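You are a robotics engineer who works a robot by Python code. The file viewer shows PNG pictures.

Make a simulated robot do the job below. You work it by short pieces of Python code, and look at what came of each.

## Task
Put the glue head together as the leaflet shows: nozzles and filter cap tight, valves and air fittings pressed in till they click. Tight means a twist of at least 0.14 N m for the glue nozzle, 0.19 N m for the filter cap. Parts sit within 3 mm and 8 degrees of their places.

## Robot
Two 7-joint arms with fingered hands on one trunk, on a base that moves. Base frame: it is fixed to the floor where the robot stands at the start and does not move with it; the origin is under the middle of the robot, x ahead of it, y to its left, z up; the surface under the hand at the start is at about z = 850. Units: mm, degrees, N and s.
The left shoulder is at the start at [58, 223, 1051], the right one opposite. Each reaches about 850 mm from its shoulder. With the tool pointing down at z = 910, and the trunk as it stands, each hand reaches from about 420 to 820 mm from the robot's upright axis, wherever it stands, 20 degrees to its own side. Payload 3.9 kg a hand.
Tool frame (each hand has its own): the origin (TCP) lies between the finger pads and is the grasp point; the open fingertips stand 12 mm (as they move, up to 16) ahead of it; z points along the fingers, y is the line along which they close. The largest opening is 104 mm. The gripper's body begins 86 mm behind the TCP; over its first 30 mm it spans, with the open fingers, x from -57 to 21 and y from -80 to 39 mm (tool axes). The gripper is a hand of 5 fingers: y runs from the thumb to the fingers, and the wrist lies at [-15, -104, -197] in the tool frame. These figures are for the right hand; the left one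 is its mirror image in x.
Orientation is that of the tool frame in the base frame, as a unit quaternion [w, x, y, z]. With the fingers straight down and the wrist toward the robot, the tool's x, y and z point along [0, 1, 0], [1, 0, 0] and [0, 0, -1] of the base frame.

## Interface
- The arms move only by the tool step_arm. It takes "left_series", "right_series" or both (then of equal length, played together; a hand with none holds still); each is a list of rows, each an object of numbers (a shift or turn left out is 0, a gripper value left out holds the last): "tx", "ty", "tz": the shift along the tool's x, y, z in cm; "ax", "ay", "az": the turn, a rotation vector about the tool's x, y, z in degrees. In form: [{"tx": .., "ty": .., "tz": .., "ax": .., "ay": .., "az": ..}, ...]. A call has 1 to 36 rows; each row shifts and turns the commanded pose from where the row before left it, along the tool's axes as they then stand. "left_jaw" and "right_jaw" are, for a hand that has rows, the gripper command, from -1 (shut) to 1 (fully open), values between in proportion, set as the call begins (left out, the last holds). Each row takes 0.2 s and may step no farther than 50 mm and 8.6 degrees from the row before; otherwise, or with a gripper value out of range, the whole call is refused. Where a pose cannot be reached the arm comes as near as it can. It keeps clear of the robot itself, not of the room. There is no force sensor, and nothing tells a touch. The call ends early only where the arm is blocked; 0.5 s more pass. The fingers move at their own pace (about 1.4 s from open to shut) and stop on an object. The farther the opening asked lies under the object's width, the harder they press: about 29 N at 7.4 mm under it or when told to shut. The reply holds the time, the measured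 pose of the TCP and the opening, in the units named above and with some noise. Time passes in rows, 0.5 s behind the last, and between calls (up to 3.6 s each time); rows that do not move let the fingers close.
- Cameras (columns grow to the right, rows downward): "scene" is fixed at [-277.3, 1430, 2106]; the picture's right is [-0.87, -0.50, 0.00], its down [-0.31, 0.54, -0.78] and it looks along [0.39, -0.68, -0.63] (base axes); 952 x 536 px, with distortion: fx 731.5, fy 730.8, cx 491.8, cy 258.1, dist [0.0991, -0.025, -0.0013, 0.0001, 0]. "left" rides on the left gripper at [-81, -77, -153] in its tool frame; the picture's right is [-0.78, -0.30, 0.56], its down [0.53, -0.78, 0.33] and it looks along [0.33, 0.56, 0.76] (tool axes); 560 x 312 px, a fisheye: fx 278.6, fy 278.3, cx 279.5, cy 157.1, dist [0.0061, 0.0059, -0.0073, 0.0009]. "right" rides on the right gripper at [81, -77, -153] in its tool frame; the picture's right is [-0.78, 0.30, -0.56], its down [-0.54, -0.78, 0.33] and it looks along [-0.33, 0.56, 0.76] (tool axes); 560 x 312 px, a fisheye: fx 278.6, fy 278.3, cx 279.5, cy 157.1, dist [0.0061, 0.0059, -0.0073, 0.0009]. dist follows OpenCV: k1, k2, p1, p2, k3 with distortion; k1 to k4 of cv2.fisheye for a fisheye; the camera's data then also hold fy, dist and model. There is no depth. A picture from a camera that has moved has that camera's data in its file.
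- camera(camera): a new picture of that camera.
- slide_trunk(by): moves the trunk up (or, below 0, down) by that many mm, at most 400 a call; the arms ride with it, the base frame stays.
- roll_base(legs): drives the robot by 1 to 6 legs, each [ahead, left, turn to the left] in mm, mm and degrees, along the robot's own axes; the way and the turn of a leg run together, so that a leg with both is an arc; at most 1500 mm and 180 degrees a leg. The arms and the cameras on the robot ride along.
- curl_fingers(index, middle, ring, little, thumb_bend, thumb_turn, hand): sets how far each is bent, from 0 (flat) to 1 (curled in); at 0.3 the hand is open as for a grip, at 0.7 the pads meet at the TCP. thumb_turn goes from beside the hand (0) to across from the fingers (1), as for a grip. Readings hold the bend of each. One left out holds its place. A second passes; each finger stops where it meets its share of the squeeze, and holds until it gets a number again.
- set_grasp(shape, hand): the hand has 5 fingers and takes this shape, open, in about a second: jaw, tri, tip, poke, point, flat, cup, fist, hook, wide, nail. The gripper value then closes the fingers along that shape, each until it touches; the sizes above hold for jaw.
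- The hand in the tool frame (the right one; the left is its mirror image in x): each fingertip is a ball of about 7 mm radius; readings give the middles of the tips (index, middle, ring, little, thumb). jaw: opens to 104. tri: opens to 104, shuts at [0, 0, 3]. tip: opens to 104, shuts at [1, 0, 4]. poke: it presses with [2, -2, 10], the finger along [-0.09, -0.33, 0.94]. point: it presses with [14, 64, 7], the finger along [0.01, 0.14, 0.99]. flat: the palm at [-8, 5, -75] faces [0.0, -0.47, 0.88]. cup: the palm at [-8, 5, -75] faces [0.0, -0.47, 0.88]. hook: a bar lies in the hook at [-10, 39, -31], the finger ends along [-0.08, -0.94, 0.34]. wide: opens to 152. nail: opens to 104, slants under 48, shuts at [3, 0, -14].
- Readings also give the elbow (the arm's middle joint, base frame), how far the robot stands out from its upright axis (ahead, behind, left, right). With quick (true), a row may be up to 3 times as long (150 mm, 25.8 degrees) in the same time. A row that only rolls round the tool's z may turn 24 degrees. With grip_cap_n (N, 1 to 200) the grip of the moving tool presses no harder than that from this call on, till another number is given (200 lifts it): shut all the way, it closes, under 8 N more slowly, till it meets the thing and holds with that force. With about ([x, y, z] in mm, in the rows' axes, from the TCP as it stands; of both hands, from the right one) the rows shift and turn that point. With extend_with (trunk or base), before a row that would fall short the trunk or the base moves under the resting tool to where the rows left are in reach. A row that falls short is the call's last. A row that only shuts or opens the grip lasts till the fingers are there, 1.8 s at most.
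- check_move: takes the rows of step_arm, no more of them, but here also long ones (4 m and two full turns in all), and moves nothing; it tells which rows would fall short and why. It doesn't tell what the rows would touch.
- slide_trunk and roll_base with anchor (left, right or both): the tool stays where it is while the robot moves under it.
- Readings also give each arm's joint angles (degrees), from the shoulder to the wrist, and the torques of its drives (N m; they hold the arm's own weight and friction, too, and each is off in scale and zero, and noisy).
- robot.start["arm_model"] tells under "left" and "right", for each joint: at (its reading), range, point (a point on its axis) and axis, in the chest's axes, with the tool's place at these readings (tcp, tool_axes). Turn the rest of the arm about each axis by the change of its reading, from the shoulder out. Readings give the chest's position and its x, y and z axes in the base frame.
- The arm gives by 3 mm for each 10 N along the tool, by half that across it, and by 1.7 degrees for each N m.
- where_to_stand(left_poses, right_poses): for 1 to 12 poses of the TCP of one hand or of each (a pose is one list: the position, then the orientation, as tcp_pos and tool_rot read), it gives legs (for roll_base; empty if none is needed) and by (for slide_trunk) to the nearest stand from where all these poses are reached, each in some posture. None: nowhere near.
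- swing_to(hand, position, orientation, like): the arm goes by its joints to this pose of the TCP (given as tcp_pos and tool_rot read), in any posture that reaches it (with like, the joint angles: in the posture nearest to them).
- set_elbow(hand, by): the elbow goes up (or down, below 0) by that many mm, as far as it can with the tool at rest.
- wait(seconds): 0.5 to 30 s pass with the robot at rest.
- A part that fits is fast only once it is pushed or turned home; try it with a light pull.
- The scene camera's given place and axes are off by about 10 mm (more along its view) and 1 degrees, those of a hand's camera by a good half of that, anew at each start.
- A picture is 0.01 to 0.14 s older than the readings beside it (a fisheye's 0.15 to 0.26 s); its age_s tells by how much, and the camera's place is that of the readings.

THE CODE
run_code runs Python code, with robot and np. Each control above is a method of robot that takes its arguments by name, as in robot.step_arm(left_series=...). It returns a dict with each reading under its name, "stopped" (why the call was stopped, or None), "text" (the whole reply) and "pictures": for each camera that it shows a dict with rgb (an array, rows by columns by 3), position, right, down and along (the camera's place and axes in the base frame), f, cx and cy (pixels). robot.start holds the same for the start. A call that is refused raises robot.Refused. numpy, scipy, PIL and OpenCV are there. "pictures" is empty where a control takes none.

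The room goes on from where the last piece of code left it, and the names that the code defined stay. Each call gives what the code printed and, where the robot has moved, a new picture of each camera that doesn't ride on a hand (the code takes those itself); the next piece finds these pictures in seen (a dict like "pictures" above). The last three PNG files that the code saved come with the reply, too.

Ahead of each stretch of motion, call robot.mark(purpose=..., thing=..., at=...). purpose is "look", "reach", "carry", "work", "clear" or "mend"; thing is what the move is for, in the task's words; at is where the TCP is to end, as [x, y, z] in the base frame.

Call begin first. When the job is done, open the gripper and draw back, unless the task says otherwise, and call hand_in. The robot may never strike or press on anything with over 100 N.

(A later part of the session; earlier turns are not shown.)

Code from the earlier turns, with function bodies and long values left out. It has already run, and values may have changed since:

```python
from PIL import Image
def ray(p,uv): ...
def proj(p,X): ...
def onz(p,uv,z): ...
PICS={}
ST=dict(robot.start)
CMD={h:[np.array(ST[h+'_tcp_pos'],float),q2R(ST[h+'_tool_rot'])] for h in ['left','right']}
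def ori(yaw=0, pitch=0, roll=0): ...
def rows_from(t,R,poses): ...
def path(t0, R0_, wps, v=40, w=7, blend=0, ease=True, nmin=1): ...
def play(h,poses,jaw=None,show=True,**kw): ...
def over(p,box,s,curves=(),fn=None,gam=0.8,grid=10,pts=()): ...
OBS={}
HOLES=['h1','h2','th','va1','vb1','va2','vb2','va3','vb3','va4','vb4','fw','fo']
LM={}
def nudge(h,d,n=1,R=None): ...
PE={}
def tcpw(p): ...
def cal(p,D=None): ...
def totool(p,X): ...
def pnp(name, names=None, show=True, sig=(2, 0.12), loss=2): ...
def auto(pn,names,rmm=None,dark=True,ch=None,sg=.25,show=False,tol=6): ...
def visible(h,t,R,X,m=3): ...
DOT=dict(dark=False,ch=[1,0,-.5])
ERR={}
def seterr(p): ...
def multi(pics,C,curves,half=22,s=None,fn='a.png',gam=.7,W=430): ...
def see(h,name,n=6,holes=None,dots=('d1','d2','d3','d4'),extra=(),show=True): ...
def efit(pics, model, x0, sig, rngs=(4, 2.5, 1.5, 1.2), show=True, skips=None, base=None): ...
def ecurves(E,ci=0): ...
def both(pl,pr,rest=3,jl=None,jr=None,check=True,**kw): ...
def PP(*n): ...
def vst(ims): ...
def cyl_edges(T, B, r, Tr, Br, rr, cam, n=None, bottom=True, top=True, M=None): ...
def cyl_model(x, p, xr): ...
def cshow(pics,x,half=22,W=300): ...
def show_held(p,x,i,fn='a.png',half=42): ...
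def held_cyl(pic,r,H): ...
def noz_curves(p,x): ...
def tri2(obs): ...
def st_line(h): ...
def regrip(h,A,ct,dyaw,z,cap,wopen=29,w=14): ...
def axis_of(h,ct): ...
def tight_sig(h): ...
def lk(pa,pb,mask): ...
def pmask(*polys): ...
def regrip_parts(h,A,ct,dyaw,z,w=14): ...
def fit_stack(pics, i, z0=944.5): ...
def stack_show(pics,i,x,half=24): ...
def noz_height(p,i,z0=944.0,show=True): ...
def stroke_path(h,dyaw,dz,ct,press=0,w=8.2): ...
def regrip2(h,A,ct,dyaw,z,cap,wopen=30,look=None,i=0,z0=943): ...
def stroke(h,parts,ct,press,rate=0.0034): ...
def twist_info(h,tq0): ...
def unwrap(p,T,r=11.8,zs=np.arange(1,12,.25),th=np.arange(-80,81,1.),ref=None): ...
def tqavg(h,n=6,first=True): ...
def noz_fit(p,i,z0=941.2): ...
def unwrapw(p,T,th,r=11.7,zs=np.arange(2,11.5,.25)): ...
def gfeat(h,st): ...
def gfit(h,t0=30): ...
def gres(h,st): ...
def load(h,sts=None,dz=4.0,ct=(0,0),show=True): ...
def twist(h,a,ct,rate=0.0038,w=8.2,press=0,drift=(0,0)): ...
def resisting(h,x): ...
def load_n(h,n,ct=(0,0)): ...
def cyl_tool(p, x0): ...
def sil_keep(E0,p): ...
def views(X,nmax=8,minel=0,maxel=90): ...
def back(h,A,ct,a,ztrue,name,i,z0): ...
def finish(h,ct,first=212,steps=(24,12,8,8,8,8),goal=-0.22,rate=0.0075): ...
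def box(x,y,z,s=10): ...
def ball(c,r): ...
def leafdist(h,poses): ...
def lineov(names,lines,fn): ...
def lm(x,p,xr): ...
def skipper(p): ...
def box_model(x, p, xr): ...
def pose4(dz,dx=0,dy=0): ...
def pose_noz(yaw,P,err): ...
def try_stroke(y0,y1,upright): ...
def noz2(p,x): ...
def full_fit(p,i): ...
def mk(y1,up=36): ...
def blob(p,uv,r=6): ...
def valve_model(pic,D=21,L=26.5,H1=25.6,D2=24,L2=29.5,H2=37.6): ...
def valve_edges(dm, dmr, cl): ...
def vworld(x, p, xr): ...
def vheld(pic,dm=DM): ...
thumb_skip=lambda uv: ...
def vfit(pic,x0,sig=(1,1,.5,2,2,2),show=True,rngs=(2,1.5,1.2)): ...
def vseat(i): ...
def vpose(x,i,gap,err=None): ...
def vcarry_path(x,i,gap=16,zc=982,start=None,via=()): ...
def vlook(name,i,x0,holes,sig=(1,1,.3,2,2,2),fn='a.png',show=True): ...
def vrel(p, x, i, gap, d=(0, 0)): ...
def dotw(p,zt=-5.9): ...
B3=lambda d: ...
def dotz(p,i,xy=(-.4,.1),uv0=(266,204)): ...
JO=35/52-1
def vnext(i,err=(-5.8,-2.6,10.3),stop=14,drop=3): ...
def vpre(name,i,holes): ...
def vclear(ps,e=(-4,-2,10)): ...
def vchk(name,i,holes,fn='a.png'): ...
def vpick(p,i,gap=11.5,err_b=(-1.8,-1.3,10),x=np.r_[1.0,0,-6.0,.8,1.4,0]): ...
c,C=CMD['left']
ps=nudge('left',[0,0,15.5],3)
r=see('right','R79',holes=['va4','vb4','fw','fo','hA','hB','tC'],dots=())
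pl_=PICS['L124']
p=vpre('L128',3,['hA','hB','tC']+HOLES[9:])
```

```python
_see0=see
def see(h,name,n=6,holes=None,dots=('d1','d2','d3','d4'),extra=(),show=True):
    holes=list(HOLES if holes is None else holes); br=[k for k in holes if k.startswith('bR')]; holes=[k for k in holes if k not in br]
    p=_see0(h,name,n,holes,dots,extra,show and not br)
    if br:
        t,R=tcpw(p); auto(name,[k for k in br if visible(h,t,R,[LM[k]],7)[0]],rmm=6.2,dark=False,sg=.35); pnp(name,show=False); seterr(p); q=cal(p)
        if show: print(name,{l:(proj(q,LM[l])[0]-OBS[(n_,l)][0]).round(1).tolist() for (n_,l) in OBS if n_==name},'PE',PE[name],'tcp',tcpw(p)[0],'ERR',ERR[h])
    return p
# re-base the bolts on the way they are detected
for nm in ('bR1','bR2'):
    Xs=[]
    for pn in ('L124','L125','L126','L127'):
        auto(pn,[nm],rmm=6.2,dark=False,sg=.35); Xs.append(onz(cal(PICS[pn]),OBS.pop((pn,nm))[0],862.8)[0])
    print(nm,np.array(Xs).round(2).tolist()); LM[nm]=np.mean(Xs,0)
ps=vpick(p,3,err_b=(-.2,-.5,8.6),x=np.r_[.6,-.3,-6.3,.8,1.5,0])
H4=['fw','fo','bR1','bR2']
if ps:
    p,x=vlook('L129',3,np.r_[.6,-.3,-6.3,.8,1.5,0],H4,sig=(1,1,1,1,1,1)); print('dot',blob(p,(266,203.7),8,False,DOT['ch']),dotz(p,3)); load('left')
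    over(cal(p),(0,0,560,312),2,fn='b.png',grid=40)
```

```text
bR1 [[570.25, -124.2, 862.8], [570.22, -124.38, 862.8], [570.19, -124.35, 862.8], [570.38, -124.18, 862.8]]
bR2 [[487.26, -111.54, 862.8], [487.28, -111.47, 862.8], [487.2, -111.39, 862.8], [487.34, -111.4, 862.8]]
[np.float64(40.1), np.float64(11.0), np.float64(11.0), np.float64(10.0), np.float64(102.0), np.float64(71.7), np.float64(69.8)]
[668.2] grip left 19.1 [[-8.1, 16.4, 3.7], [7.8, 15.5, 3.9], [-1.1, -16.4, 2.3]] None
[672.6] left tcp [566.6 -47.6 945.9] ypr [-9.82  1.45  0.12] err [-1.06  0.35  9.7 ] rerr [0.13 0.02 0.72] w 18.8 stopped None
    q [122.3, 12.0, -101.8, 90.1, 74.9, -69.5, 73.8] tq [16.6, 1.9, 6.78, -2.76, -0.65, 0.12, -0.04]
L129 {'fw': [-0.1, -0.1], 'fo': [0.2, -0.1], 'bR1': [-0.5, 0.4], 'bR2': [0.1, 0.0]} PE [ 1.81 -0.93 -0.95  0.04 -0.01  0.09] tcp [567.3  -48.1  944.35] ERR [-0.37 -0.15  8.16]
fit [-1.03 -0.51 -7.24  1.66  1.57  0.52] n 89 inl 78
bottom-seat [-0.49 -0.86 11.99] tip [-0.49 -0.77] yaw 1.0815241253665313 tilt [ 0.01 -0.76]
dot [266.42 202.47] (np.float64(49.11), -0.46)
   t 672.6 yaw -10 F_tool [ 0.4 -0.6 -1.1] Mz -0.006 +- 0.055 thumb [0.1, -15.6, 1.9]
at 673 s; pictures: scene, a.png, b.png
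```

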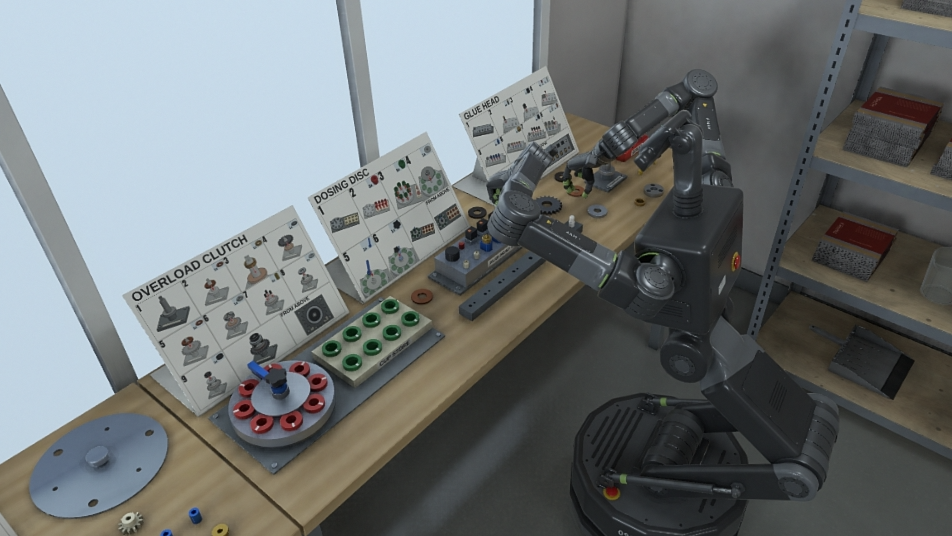

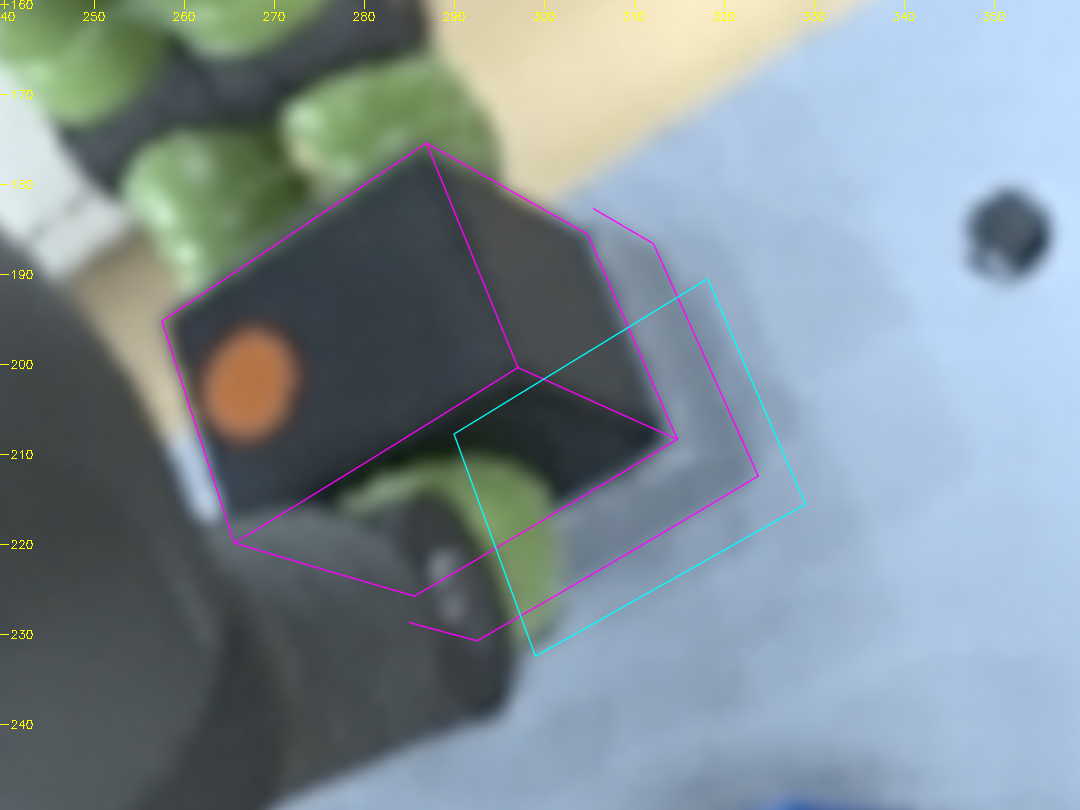

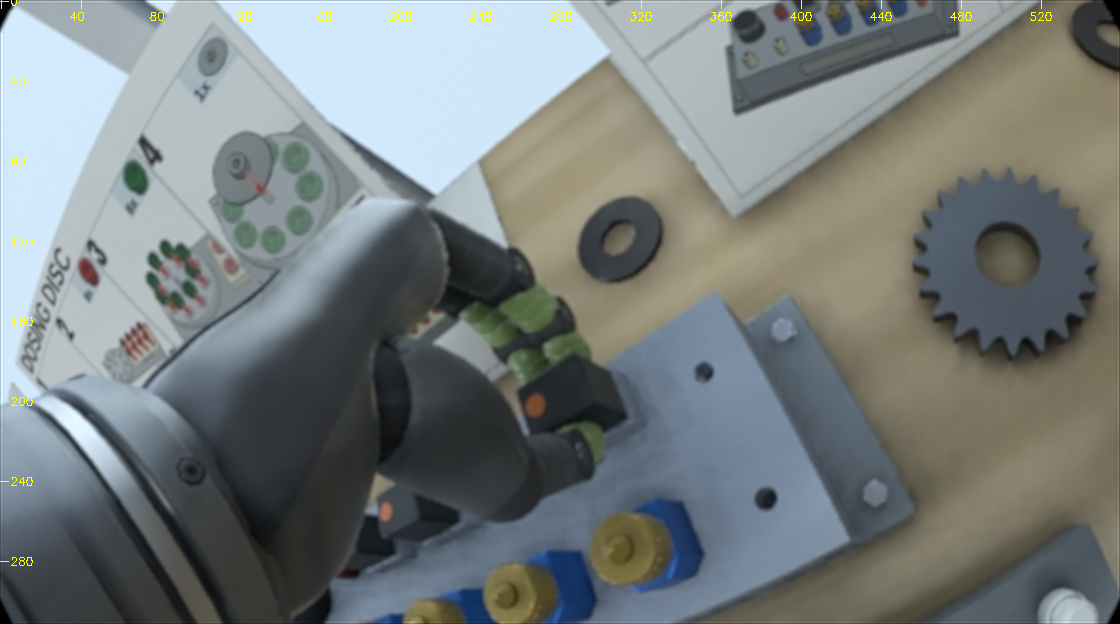

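```python
XV=x.copy()
c,C=CMD['left']; ps=[(c+B3([.3,.2,-z]),C) for z in (2,5,7.5,9.3)]
play('left',ps+[ps[-1]]*2,show=False)
p=vchk('L130',3,H4); st_line('left')
```

```text
L130 {'fw': [-0.1, -0.1], 'fo': [0.2, -0.0], 'bR1': [-0.2, 0.3], 'bR2': [0.0, -0.0]} PE [ 0.6  -0.82 -0.33  0.03 -0.01  0.06] tcp [567.92 -48.46 938.98] ERR [-0.07 -0.66 12.08]
fit [-1.01 -0.3  -7.57  1.81  2.11  1.16] n 88 inl 80
bottom-seat [ 0.15 -0.72  6.95] tip [ 0.1  -0.56] yaw 1.253581096938599 tilt [ 0.36 -1.34]
dot z (np.float64(44.31), -1.37) w 18.9
   t 673.9 yaw -10 F_tool [-0.9  0.9  5.1] Mz 0.005 +- 0.056 thumb [0.1, -15.6, 1.9]
[673.9] yaw -11 lag 0.71 err [-0.9 -0.1 12.8] w 18.9 tips [[-8.1, 16.4, 3.7], [7.8, 15.5, 3.9], [0.1, -15.6, 1.9]] tq [13.58, 0.49, 5.07, -2.2, -0.3, 0.2, -0.02] None
at 674 s; pictures: scene, a.png
```

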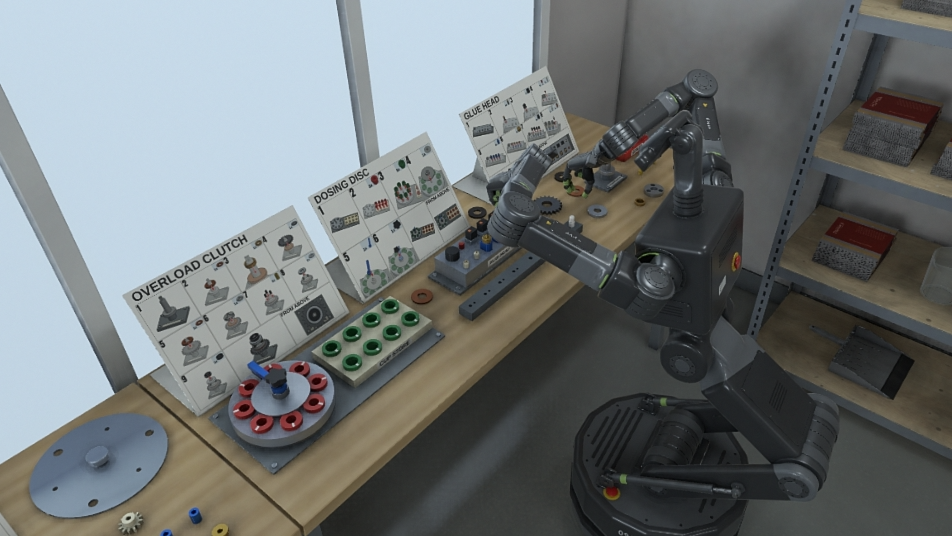

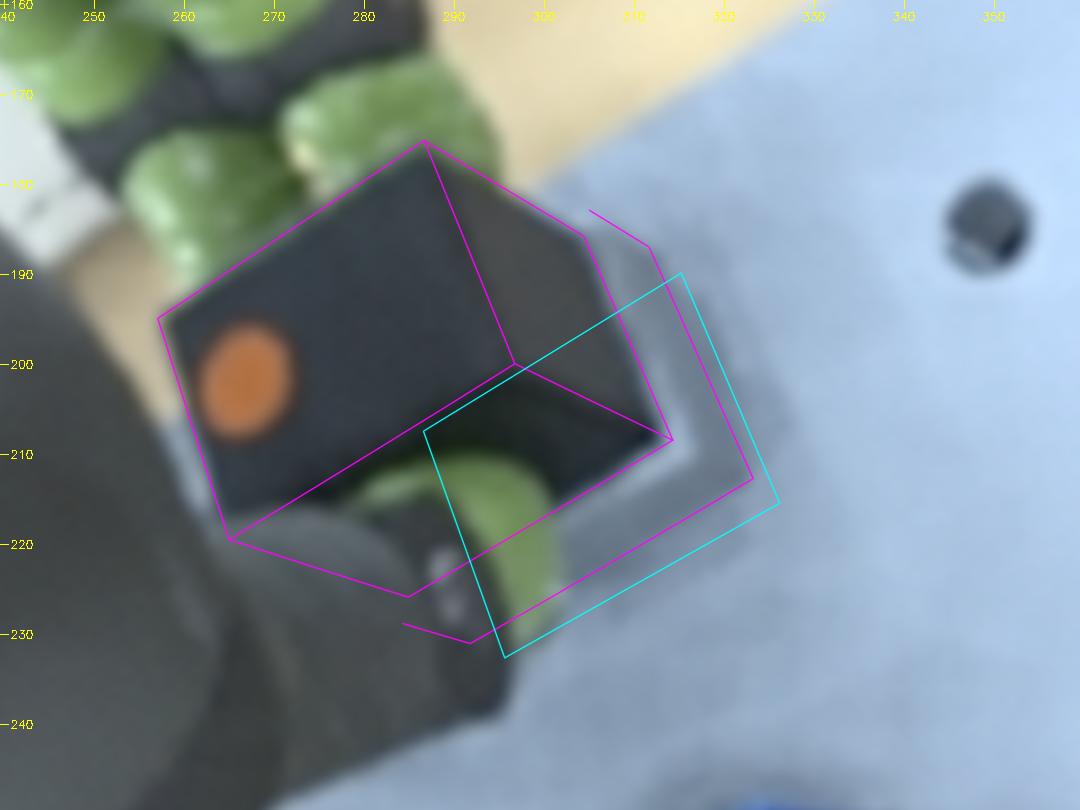

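```python
robot.mark(purpose='work',thing='fourth black valve',at=[567,-48,931])
c,C=CMD['left']; ps=[(c+B3([-.3,1.2,-z]),C) for z in (1.5,4,6.5)]
play('left',ps+[ps[-1]]*1,show=False)
p,x=vlook('L131',3,XV,H4,sig=(1,1,1,1,1,1)); dz=dotz(p,3,uv0=(265,203)); print(dz); load('left')
if dz[0]<42.6:
    ps=[(c+B3([-.3,1.2,-z]),C) for z in (9.5,13,16)]
    play('left',ps+[ps[-1]]*2,show=False)
    p=vchk('L132',3,H4,fn='b.png'); st_line('left')
```

```text
L131 {'fw': [-0.0, -0.1], 'fo': [0.1, -0.1], 'bR1': [-0.2, 0.3], 'bR2': [0.1, -0.0]} PE [ 1.82 -0.11 -1.09  0.03 -0.    0.05] tcp [568.02 -47.61 937.06] ERR [ 0.14 -1.04 16.67]
fit [-1.04 -0.47 -7.93  1.79  1.97  0.27] n 92 inl 79
bottom-seat [ 0.08 -0.51  5.38] tip [ 0.07 -0.47] yaw 1.250023020944985 tilt [ 0.09 -0.34]
(np.float64(43.43), -0.56)
   t 674.8 yaw -10 F_tool [-0.9  1.1 12.3] Mz 0.053 +- 0.056 thumb [0.1, -15.6, 1.9]
at 675 s; pictures: scene, a.png
```

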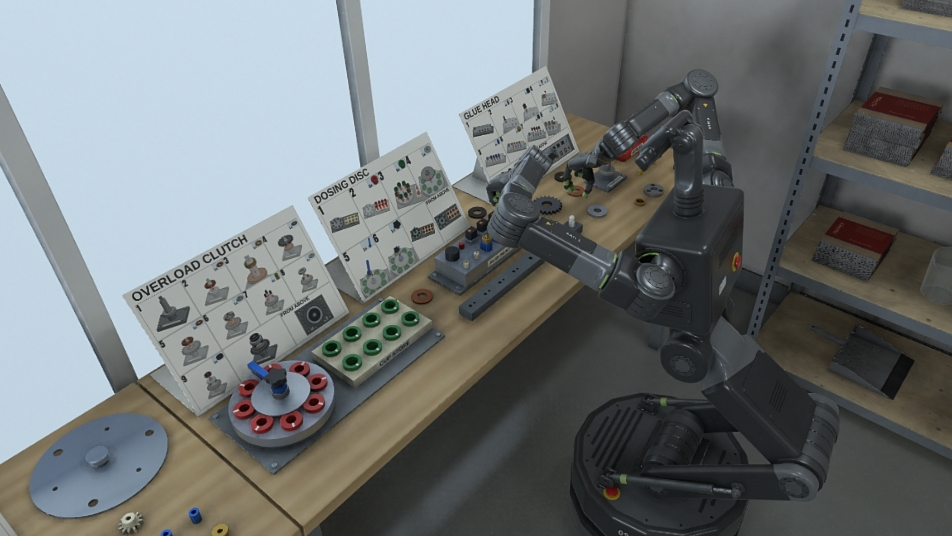

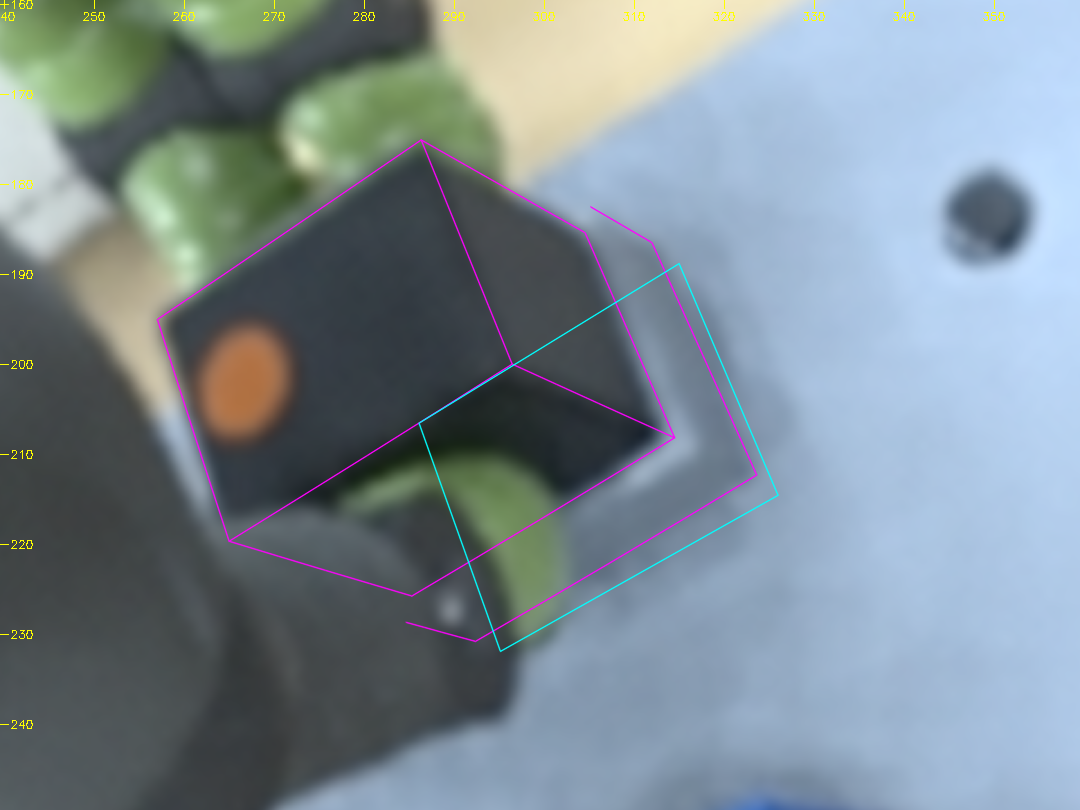

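```python
ps=[(c+B3([-.3,1.2,-z]),C) for z in (9.5,12.5)]
play('left',ps+[ps[-1]]*2,show=False)
p=vchk('L132',3,H4); st_line('left')
```

```text
L132 {'fw': [-0.1, -0.1], 'fo': [0.2, -0.1], 'bR1': [-0.4, 0.4], 'bR2': [0.1, -0.0]} PE [ 1.04 -0.07 -1.35  0.04 -0.01  0.09] tcp [567.81 -47.91 931.92] ERR [-0.08 -1.34 17.52]
fit [-1.13 -0.42 -8.56  1.78  2.48  0.34] n 95 inl 77
bottom-seat [-0.27 -0.88  0.87] tip [-0.32 -0.83] yaw 1.184903109553927 tilt [ 0.38 -0.43]
dot z (np.float64(37.85), -0.83) w 19.8
   t 675.7 yaw -10 F_tool [-0.1 -0.9 13.9] Mz 0.001 +- 0.056 thumb [0.1, -15.6, 1.9]
[675.7] yaw -11 lag 0.87 err [-1.3 -1.1 18.6] w 19.8 tips [[-7.9, 15.1, 2.2], [7.0, 15.3, 3.0], [0.1, -15.6, 1.9]] tq [8.88, 0.11, 1.77, -0.58, 0.76, -0.35, -0.15] None
at 676 s; pictures: scene, a.png
```

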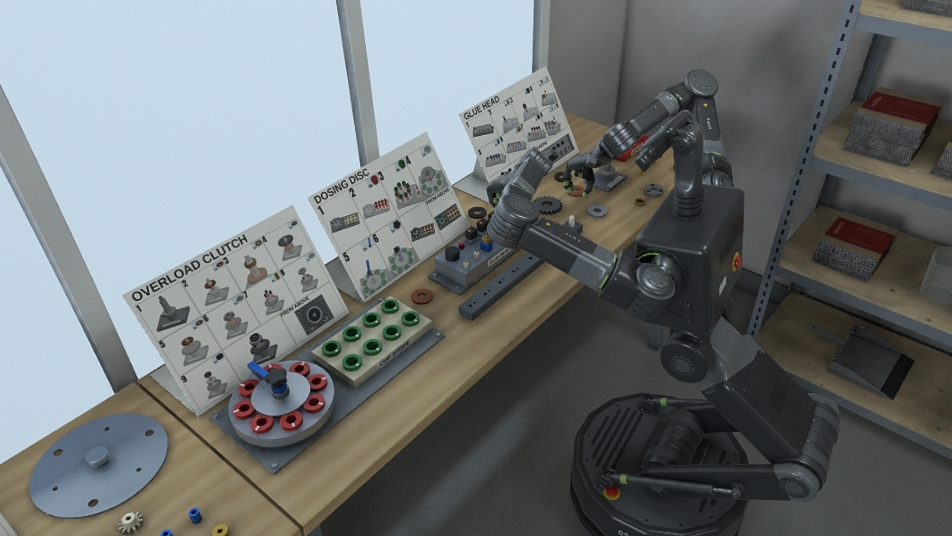

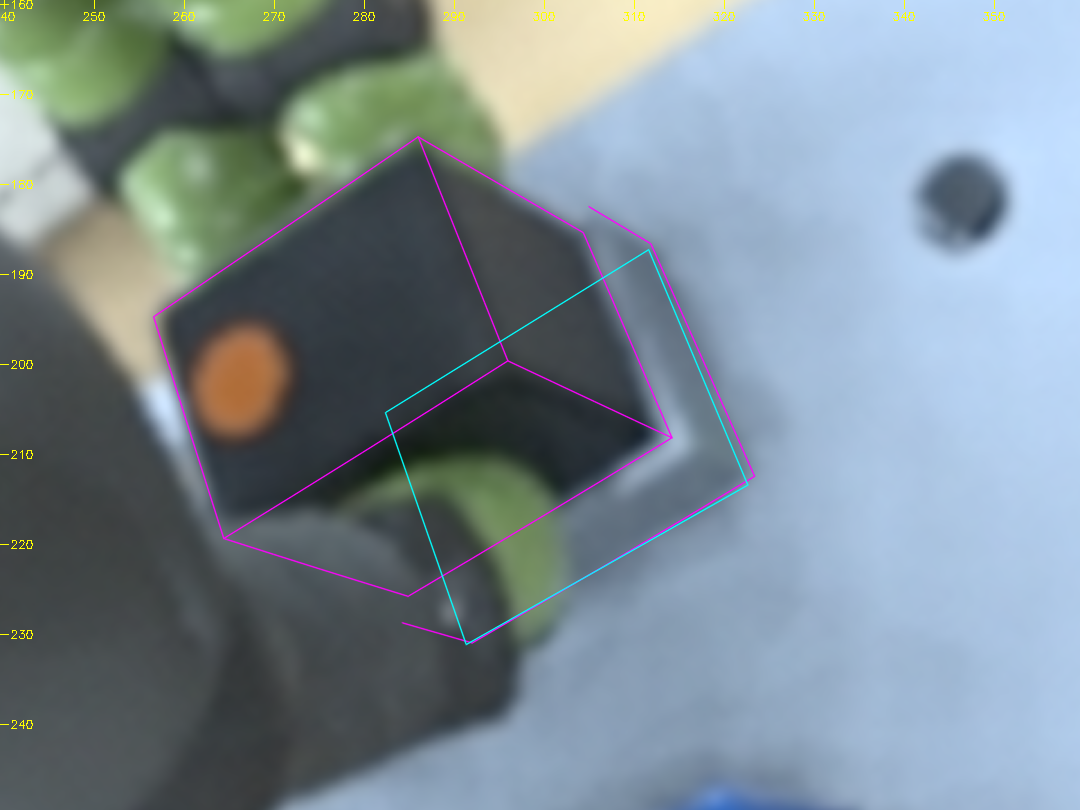

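```python
c,C=CMD['left']; ps=[(c+[0,0,z],C) for z in (-3,-3,-3,2,8,12.5,12.5,12.5)]
play('left',ps,show=False)
p=vchk('L133',3,H4); st_line('left')
r=see('right','R80',holes=['fw','fo','hB','tC','bR1','bR2'],dots=())
over(cal(r),(0,0,560,312),2,fn='b.png',grid=40)
print(views([401.5,-141.2,890],nmax=10)); print(views([409,-93.8,890],nmax=10))
```

```text
L133 {'fw': [-0.1, -0.1], 'fo': [0.2, -0.1], 'bR1': [-0.4, 0.5], 'bR2': [0.1, -0.0]} PE [ 1.81 -0.43 -2.36  0.05 -0.01  0.09] tcp [567.73 -48.08 933.54] ERR [-0.15 -1.52  6.64]
fit [-0.6  -0.36 -6.83  1.84  2.15 -0.43] n 85 inl 71
bottom-seat [-0.3  -0.96  0.77] tip [-0.38 -0.99] yaw 1.124309426106568 tilt [0.65 0.22]
dot z (np.float64(37.74), -0.74) w 17.6
   t 677.4 yaw -10 F_tool [ 1.2 -1.3 -4.2] Mz 0.127 +- 0.055 thumb [0.1, -15.9, 2.5]
[677.4] yaw -11 lag 0.56 err [-1.8 -0.9  7.9] w 17.6 tips [[-7.5, 16.5, 3.1], [11.1, 14.8, 3.9], [0.1, -15.9, 2.5]] tq [18.13, 2.8, 7.58, -2.76, -0.86, -0.02, 0.06] None
R80 {'fw': [0.0, -0.2], 'fo': [-0.1, -0.1], 'hB': [0.1, -0.1], 'tC': [0.3, 0.3], 'bR1': [-0.1, -0.0], 'bR2': [-0.3, -0.1]} PE [ 2.49  0.61 -1.45 -0.05 -0.07  0.19] tcp [ 415.57 -198.71  954.55] ERR [ 5.57 -7.71  7.55]
[(221, 'R80', 76, 147), (222, 'R79', 75, 147), (223, 'R78', 75, 146), (230, 'R67', 63, -154), (244, 'R43', 46, 3), (245, 'R42', 46, 2), (258, 'R41', 49, 2), (262, 'R40', 49, 2), (264, 'R60', 49, 4), (265, 'R55', 50, 4)]
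[(222, 'R79', 75, -162), (222, 'R80', 75, -162), (223, 'R78', 75, -166), (240, 'L128', 51, 113), (242, 'R43', 46, -14), (243, 'R42', 46, -14), (247, 'R67', 56, -138), (256, 'R72', 46, -4), (257, 'R41', 49, -14), (261, 'R40', 50, -14)]
at 677 s; pictures: scene, a.png, b.png
```

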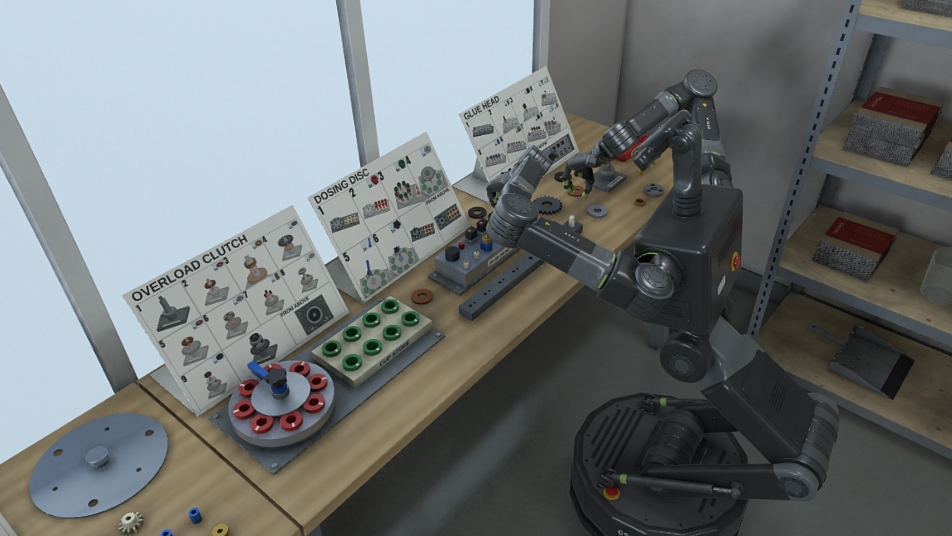

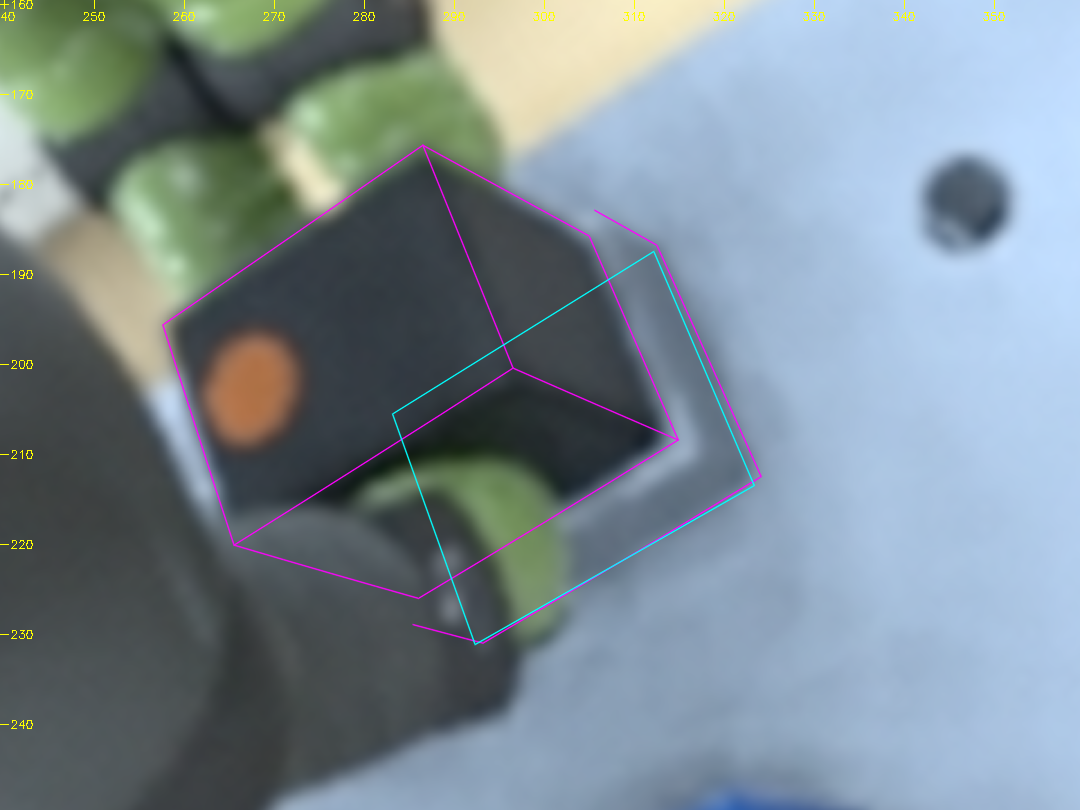

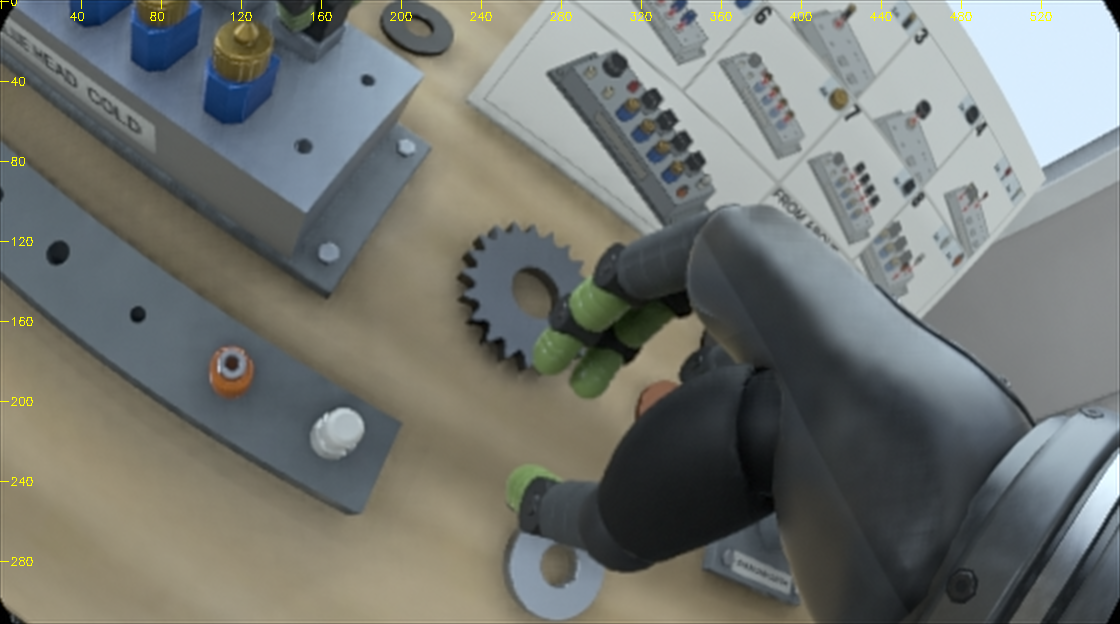

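```python
W0=np.r_[401.5,-141.2]; O0=np.r_[409,-93.8]
def cm(xs): return lambda q:sum([ecurves(cyl_model(np.array(x,float),q,np.array(x,float)),k) for k,x in enumerate(xs)],[])
a=multi(PP('R80','R67','R43'),np.r_[W0,890],cm([np.r_[W0,890.6,874.5,8.5],np.r_[W0,906,890.6,7]]),half=24,fn=None,W=420)
a2=multi(PP('R80','R67','R43'),np.r_[W0,890],[],half=24,fn=None,W=420,gam=1.6)
Image.fromarray(vst([a,a2])).save('a.png')
b=multi(PP('R80','L128','R43'),np.r_[O0,886],cm([np.r_[O0,890.6,874.5,8.5],np.r_[O0,897,890.6,5.5]]),half=22,fn=None,W=420)
b2=multi(PP('R80','L128','R43'),np.r_[O0,886],[],half=22,fn=None,W=420)
Image.fromarray(vst([b,b2])).save('b.png')
over(cal(PICS['R80']),(265,15,470,150),6,fn='c.png',gam=1.1)
```

```text
at 677 s; pictures: a.png, b.png, c.png
```

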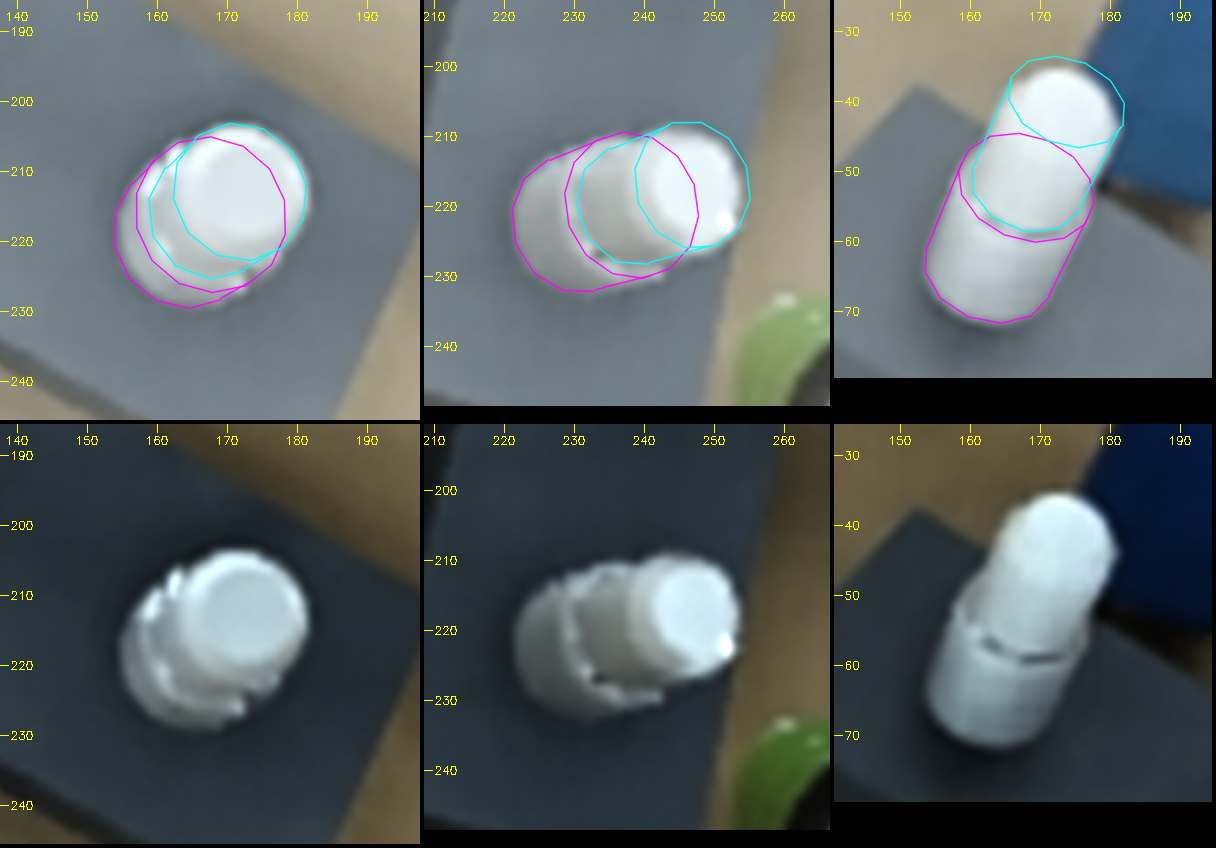

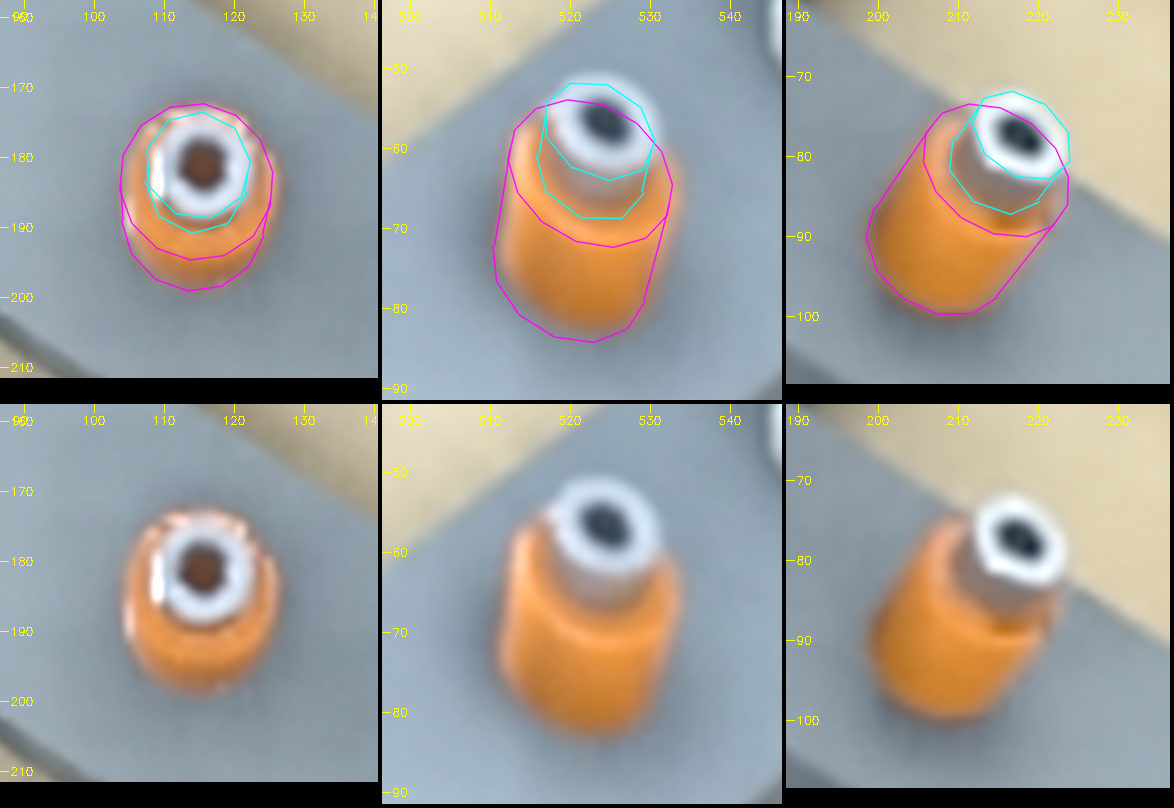

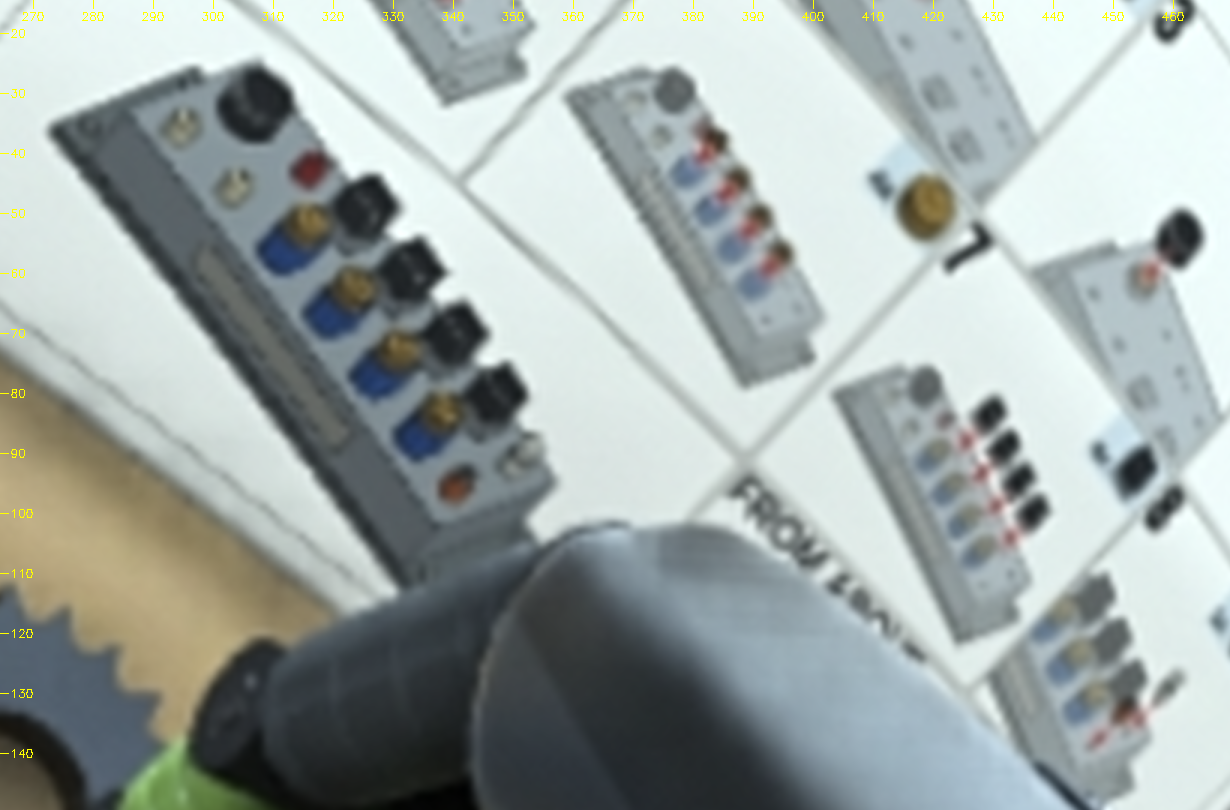

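```python
r=PICS['R80']; q=cal(r); t,R=tcpw(r)
def ontool(q,t,R,uv,xp):
    d=ray(q,uv)[0]@R; o=(q['position']-t)@R; return o+d*(xp-o[0])/d[0]
print(ST['right_fingertips'],ST['right_width'])
over(q,(240,90,420,300),5,fn='a.png',grid=10)
for nm,uv,xp in (('tip',(276.5,176),8.6),('dip',(281,157.5),15),('pip',(305,132.5),16),('ttip',(265,244),0),('tip1',(268,252),7),('tmcp',(310,268),5)):
    print(nm,ontool(q,t,R,uv,xp))
def two_cyl(x,p,xr): # x,y,z0,z1,z2,r1,r2
    return cyl_model(np.r_[x[:2],x[3],x[2],x[5]],p,np.r_[xr[:2],xr[3],xr[2],xr[5]])+cyl_model(np.r_[x[:2],x[4],x[3],x[6]],p,np.r_[xr[:2],xr[4],xr[3],xr[6]])
def sil(model):
    def m(x,p,xr):
        E=model(x,p,xr); k=sil_keep(model(xr,p,xr),p); return [e for e,kk in zip(E,k) if kk]
    return m
xw,_=efit(PP('R80','R79','R67','R43'),sil(two_cyl),np.r_[W0,874.5,890.5,905,8.4,7],[1,1,.3,.3,1,.5,.5],rngs=(2,1.5,1.2))
xo,_=efit(PP('R80','R79','L128','R43'),sil(two_cyl),np.r_[O0,874.5,890.5,897,8.4,5.5],[1,1,.3,.5,1,.5,.5],rngs=(2,1.5,1.2))
a=multi(PP('R80','R67','R43'),np.r_[W0,890],lambda q:ecurves(two_cyl(xw,q,xw)),half=24,fn=None,W=400)
b=multi(PP('R80','L128','R43'),np.r_[O0,886],lambda q:ecurves(two_cyl(xo,q,xo)),half=22,fn=None,W=400)
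Image.fromarray(vst([a,b])).save('b.png')
```

```text
[[8.9, 22.6, 4.4], [-9.0, 23.0, 3.3], [-25.0, -6.1, -55.0], [-35.6, -9.4, -62.6], [-0.1, -23.4, 2.7]] 32.7
tip [ 8.6  23.11  2.55]
dip [15.   30.74 -7.84]
pip [ 16.    40.34 -31.07]
ttip [  0.   -24.39   1.73]
tip1 [  7.   -34.19 -18.34]
tmcp [  5.   -43.51 -55.19]
fit [ 401.59 -141.55  874.6   890.5   903.74    8.46    7.23] n 181 inl 147
fit [408.97 -94.38 875.74 890.5  897.03   8.46   5.6 ] n 171 inl 130
at 677 s; pictures: a.png, b.png
```

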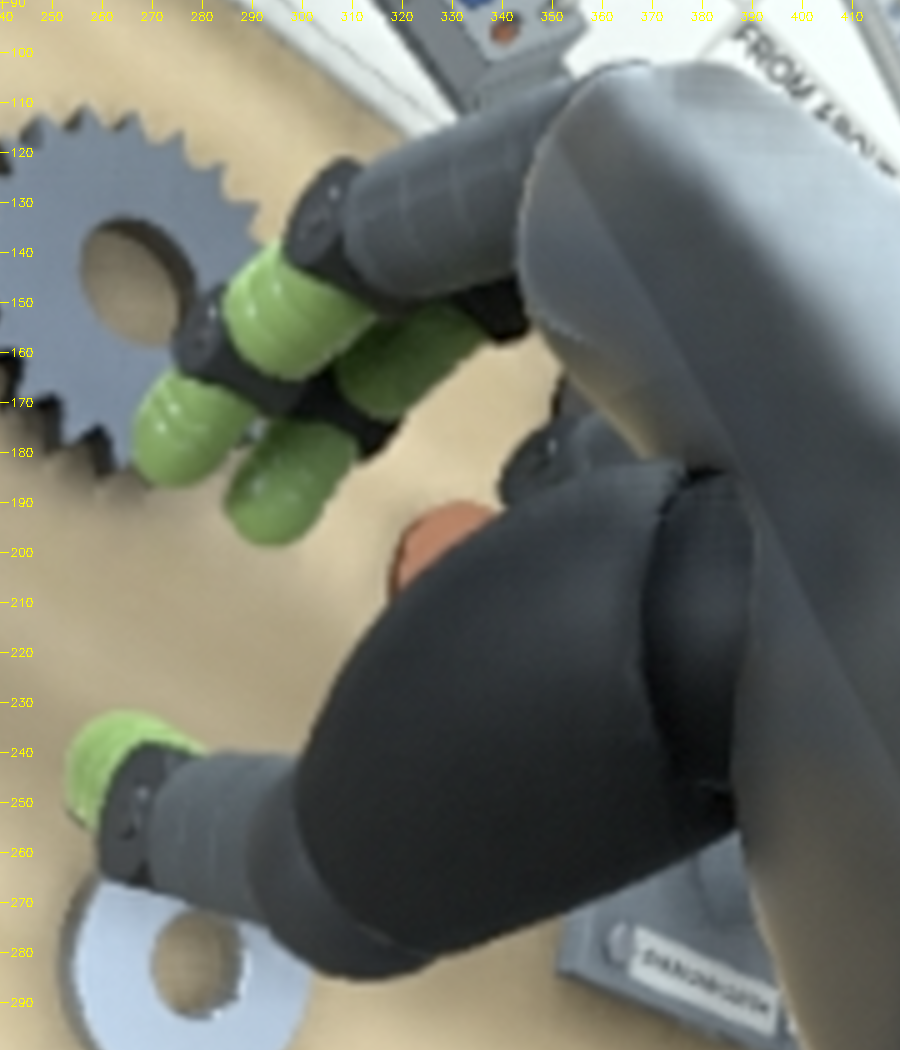

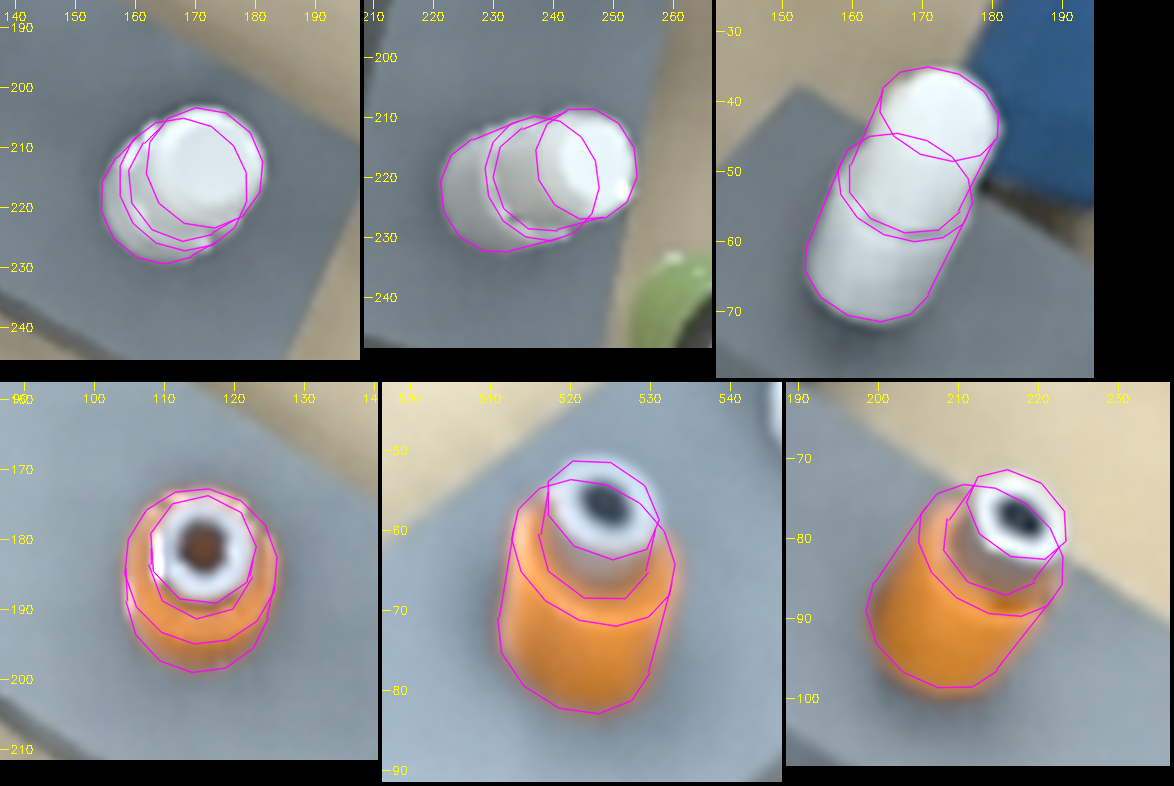

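```python
WC=xw[:2].copy(); OC=xo[:2].copy(); ZR=874.8
c,C=CMD['left']
pl=[(c-[0,0,2.5],C)]*2+[(c+[0,0,z],C) for z in (2,10,23)]
eL=np.array([-4,-1.5,10])
pl+=path(*pl[-1],[(np.r_[c[:2],972],C),(np.array([470,140,985])-eL,ori(-35))],v=32,w=7,blend=.6)
c,C=CMD['right']; eR=ERR['right'].copy(); R=ori(-9.8)
tg=np.r_[WC,903]-R@np.array([0,0,0.]); t=tg-eR
prr=path(c,C,[(np.r_[t[:2],t[2]+32],R),(t+[0,0,9],R)],v=18,w=5,blend=.8)+[(t+[0,0,3],R),(t,R)]
prr=[(c,C)]*3+prr
print(len(pl),len(prr)); print(robot.check_move(right_series=rows_from(*CMD['right'],prr+[(t-[0,0,15],R)]))['text'])
robot.mark(purpose='reach',thing='white air fitting',at=np.r_[WC,890].round().tolist())
ok=both(pl,prr,jl=JO,jr=31/52-1)
if ok:
    p=see('right','R81',holes=['fw','fo','hA','hB','tC','bR1','bR2'],dots=())
    print('white body top in tool',totool(p,np.r_[WC,890.5]))
    multi([p],np.r_[WC,890],lambda q:ecurves(two_cyl(xw,q,xw)),half=30,fn='a.png',W=600)
    over(cal(p),(0,0,560,312),2,fn='b.png',grid=40)
    l=see('left','L134',holes=['fw','fo','hA','hB','tC','bR1','bR2'],dots=()); over(cal(l),(0,0,560,312),2,fn='c.png',grid=40)
```

```text
14 12
every row is in reach
right fingertips at the last pose, as now bent (base frame): [[423.0, -133.0, 886.0], [420.0, -151.0, 887.0], [388.0, -162.0, 944.0], [384.0, -173.0, 951.0], [375.0, -135.0, 886.0]]
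[681.6] left tcp [470.7 139.8 985. ] ypr [-34.46   0.21   0.15] err [-3.3 -1.7 10. ] rerr [ 0.   -0.26  0.54] w 36.2 stopped None
    q [126.7, 53.6, -95.3, 118.2, 91.7, -65.2, 34.0] tq [11.14, -2.54, 6.24, -2.84, -0.34, 0.59, 0.0]
[681.6] right tcp [ 399.1 -138.5  905.1] ypr [-8.6   0.15  0.17] err [ 3.08 -4.66  9.65] rerr [ 0.15 -0.18  1.2 ] w 32.7 stopped None
    q [138.1, 41.1, -115.6, 140.2, 72.2, -78.6, 108.4] tq [11.23, -2.95, 4.64, -2.31, -0.65, -0.27, 0.0]
R81 {'fw': [-0.0, -0.1], 'fo': [-0.3, -0.1], 'hA': [-0.0, -0.3], 'hB': [0.1, 0.1], 'tC': [0.2, 0.3], 'bR2': [-0.1, 0.0]} PE [ 1.05 -0.12  0.53  0.03 -0.01  0.09] tcp [ 399.6  -139.54  904.53] ERR [ 3.59 -5.7   9.08]
white body top in tool [-1.78  2.23 14.02]
L134 {'fw': [-0.1, 0.1], 'fo': [-0.1, 0.2], 'hA': [-0.0, 0.0], 'hB': [0.0, -0.1], 'tC': [0.2, -0.1]} PE [ 0.4   0.77 -0.28  0.01  0.04  0.1 ] tcp [469.7  139.31 985.89] ERR [-4.3  -2.19 10.89]
at 682 s; pictures: scene, a.png, b.png, c.png
```

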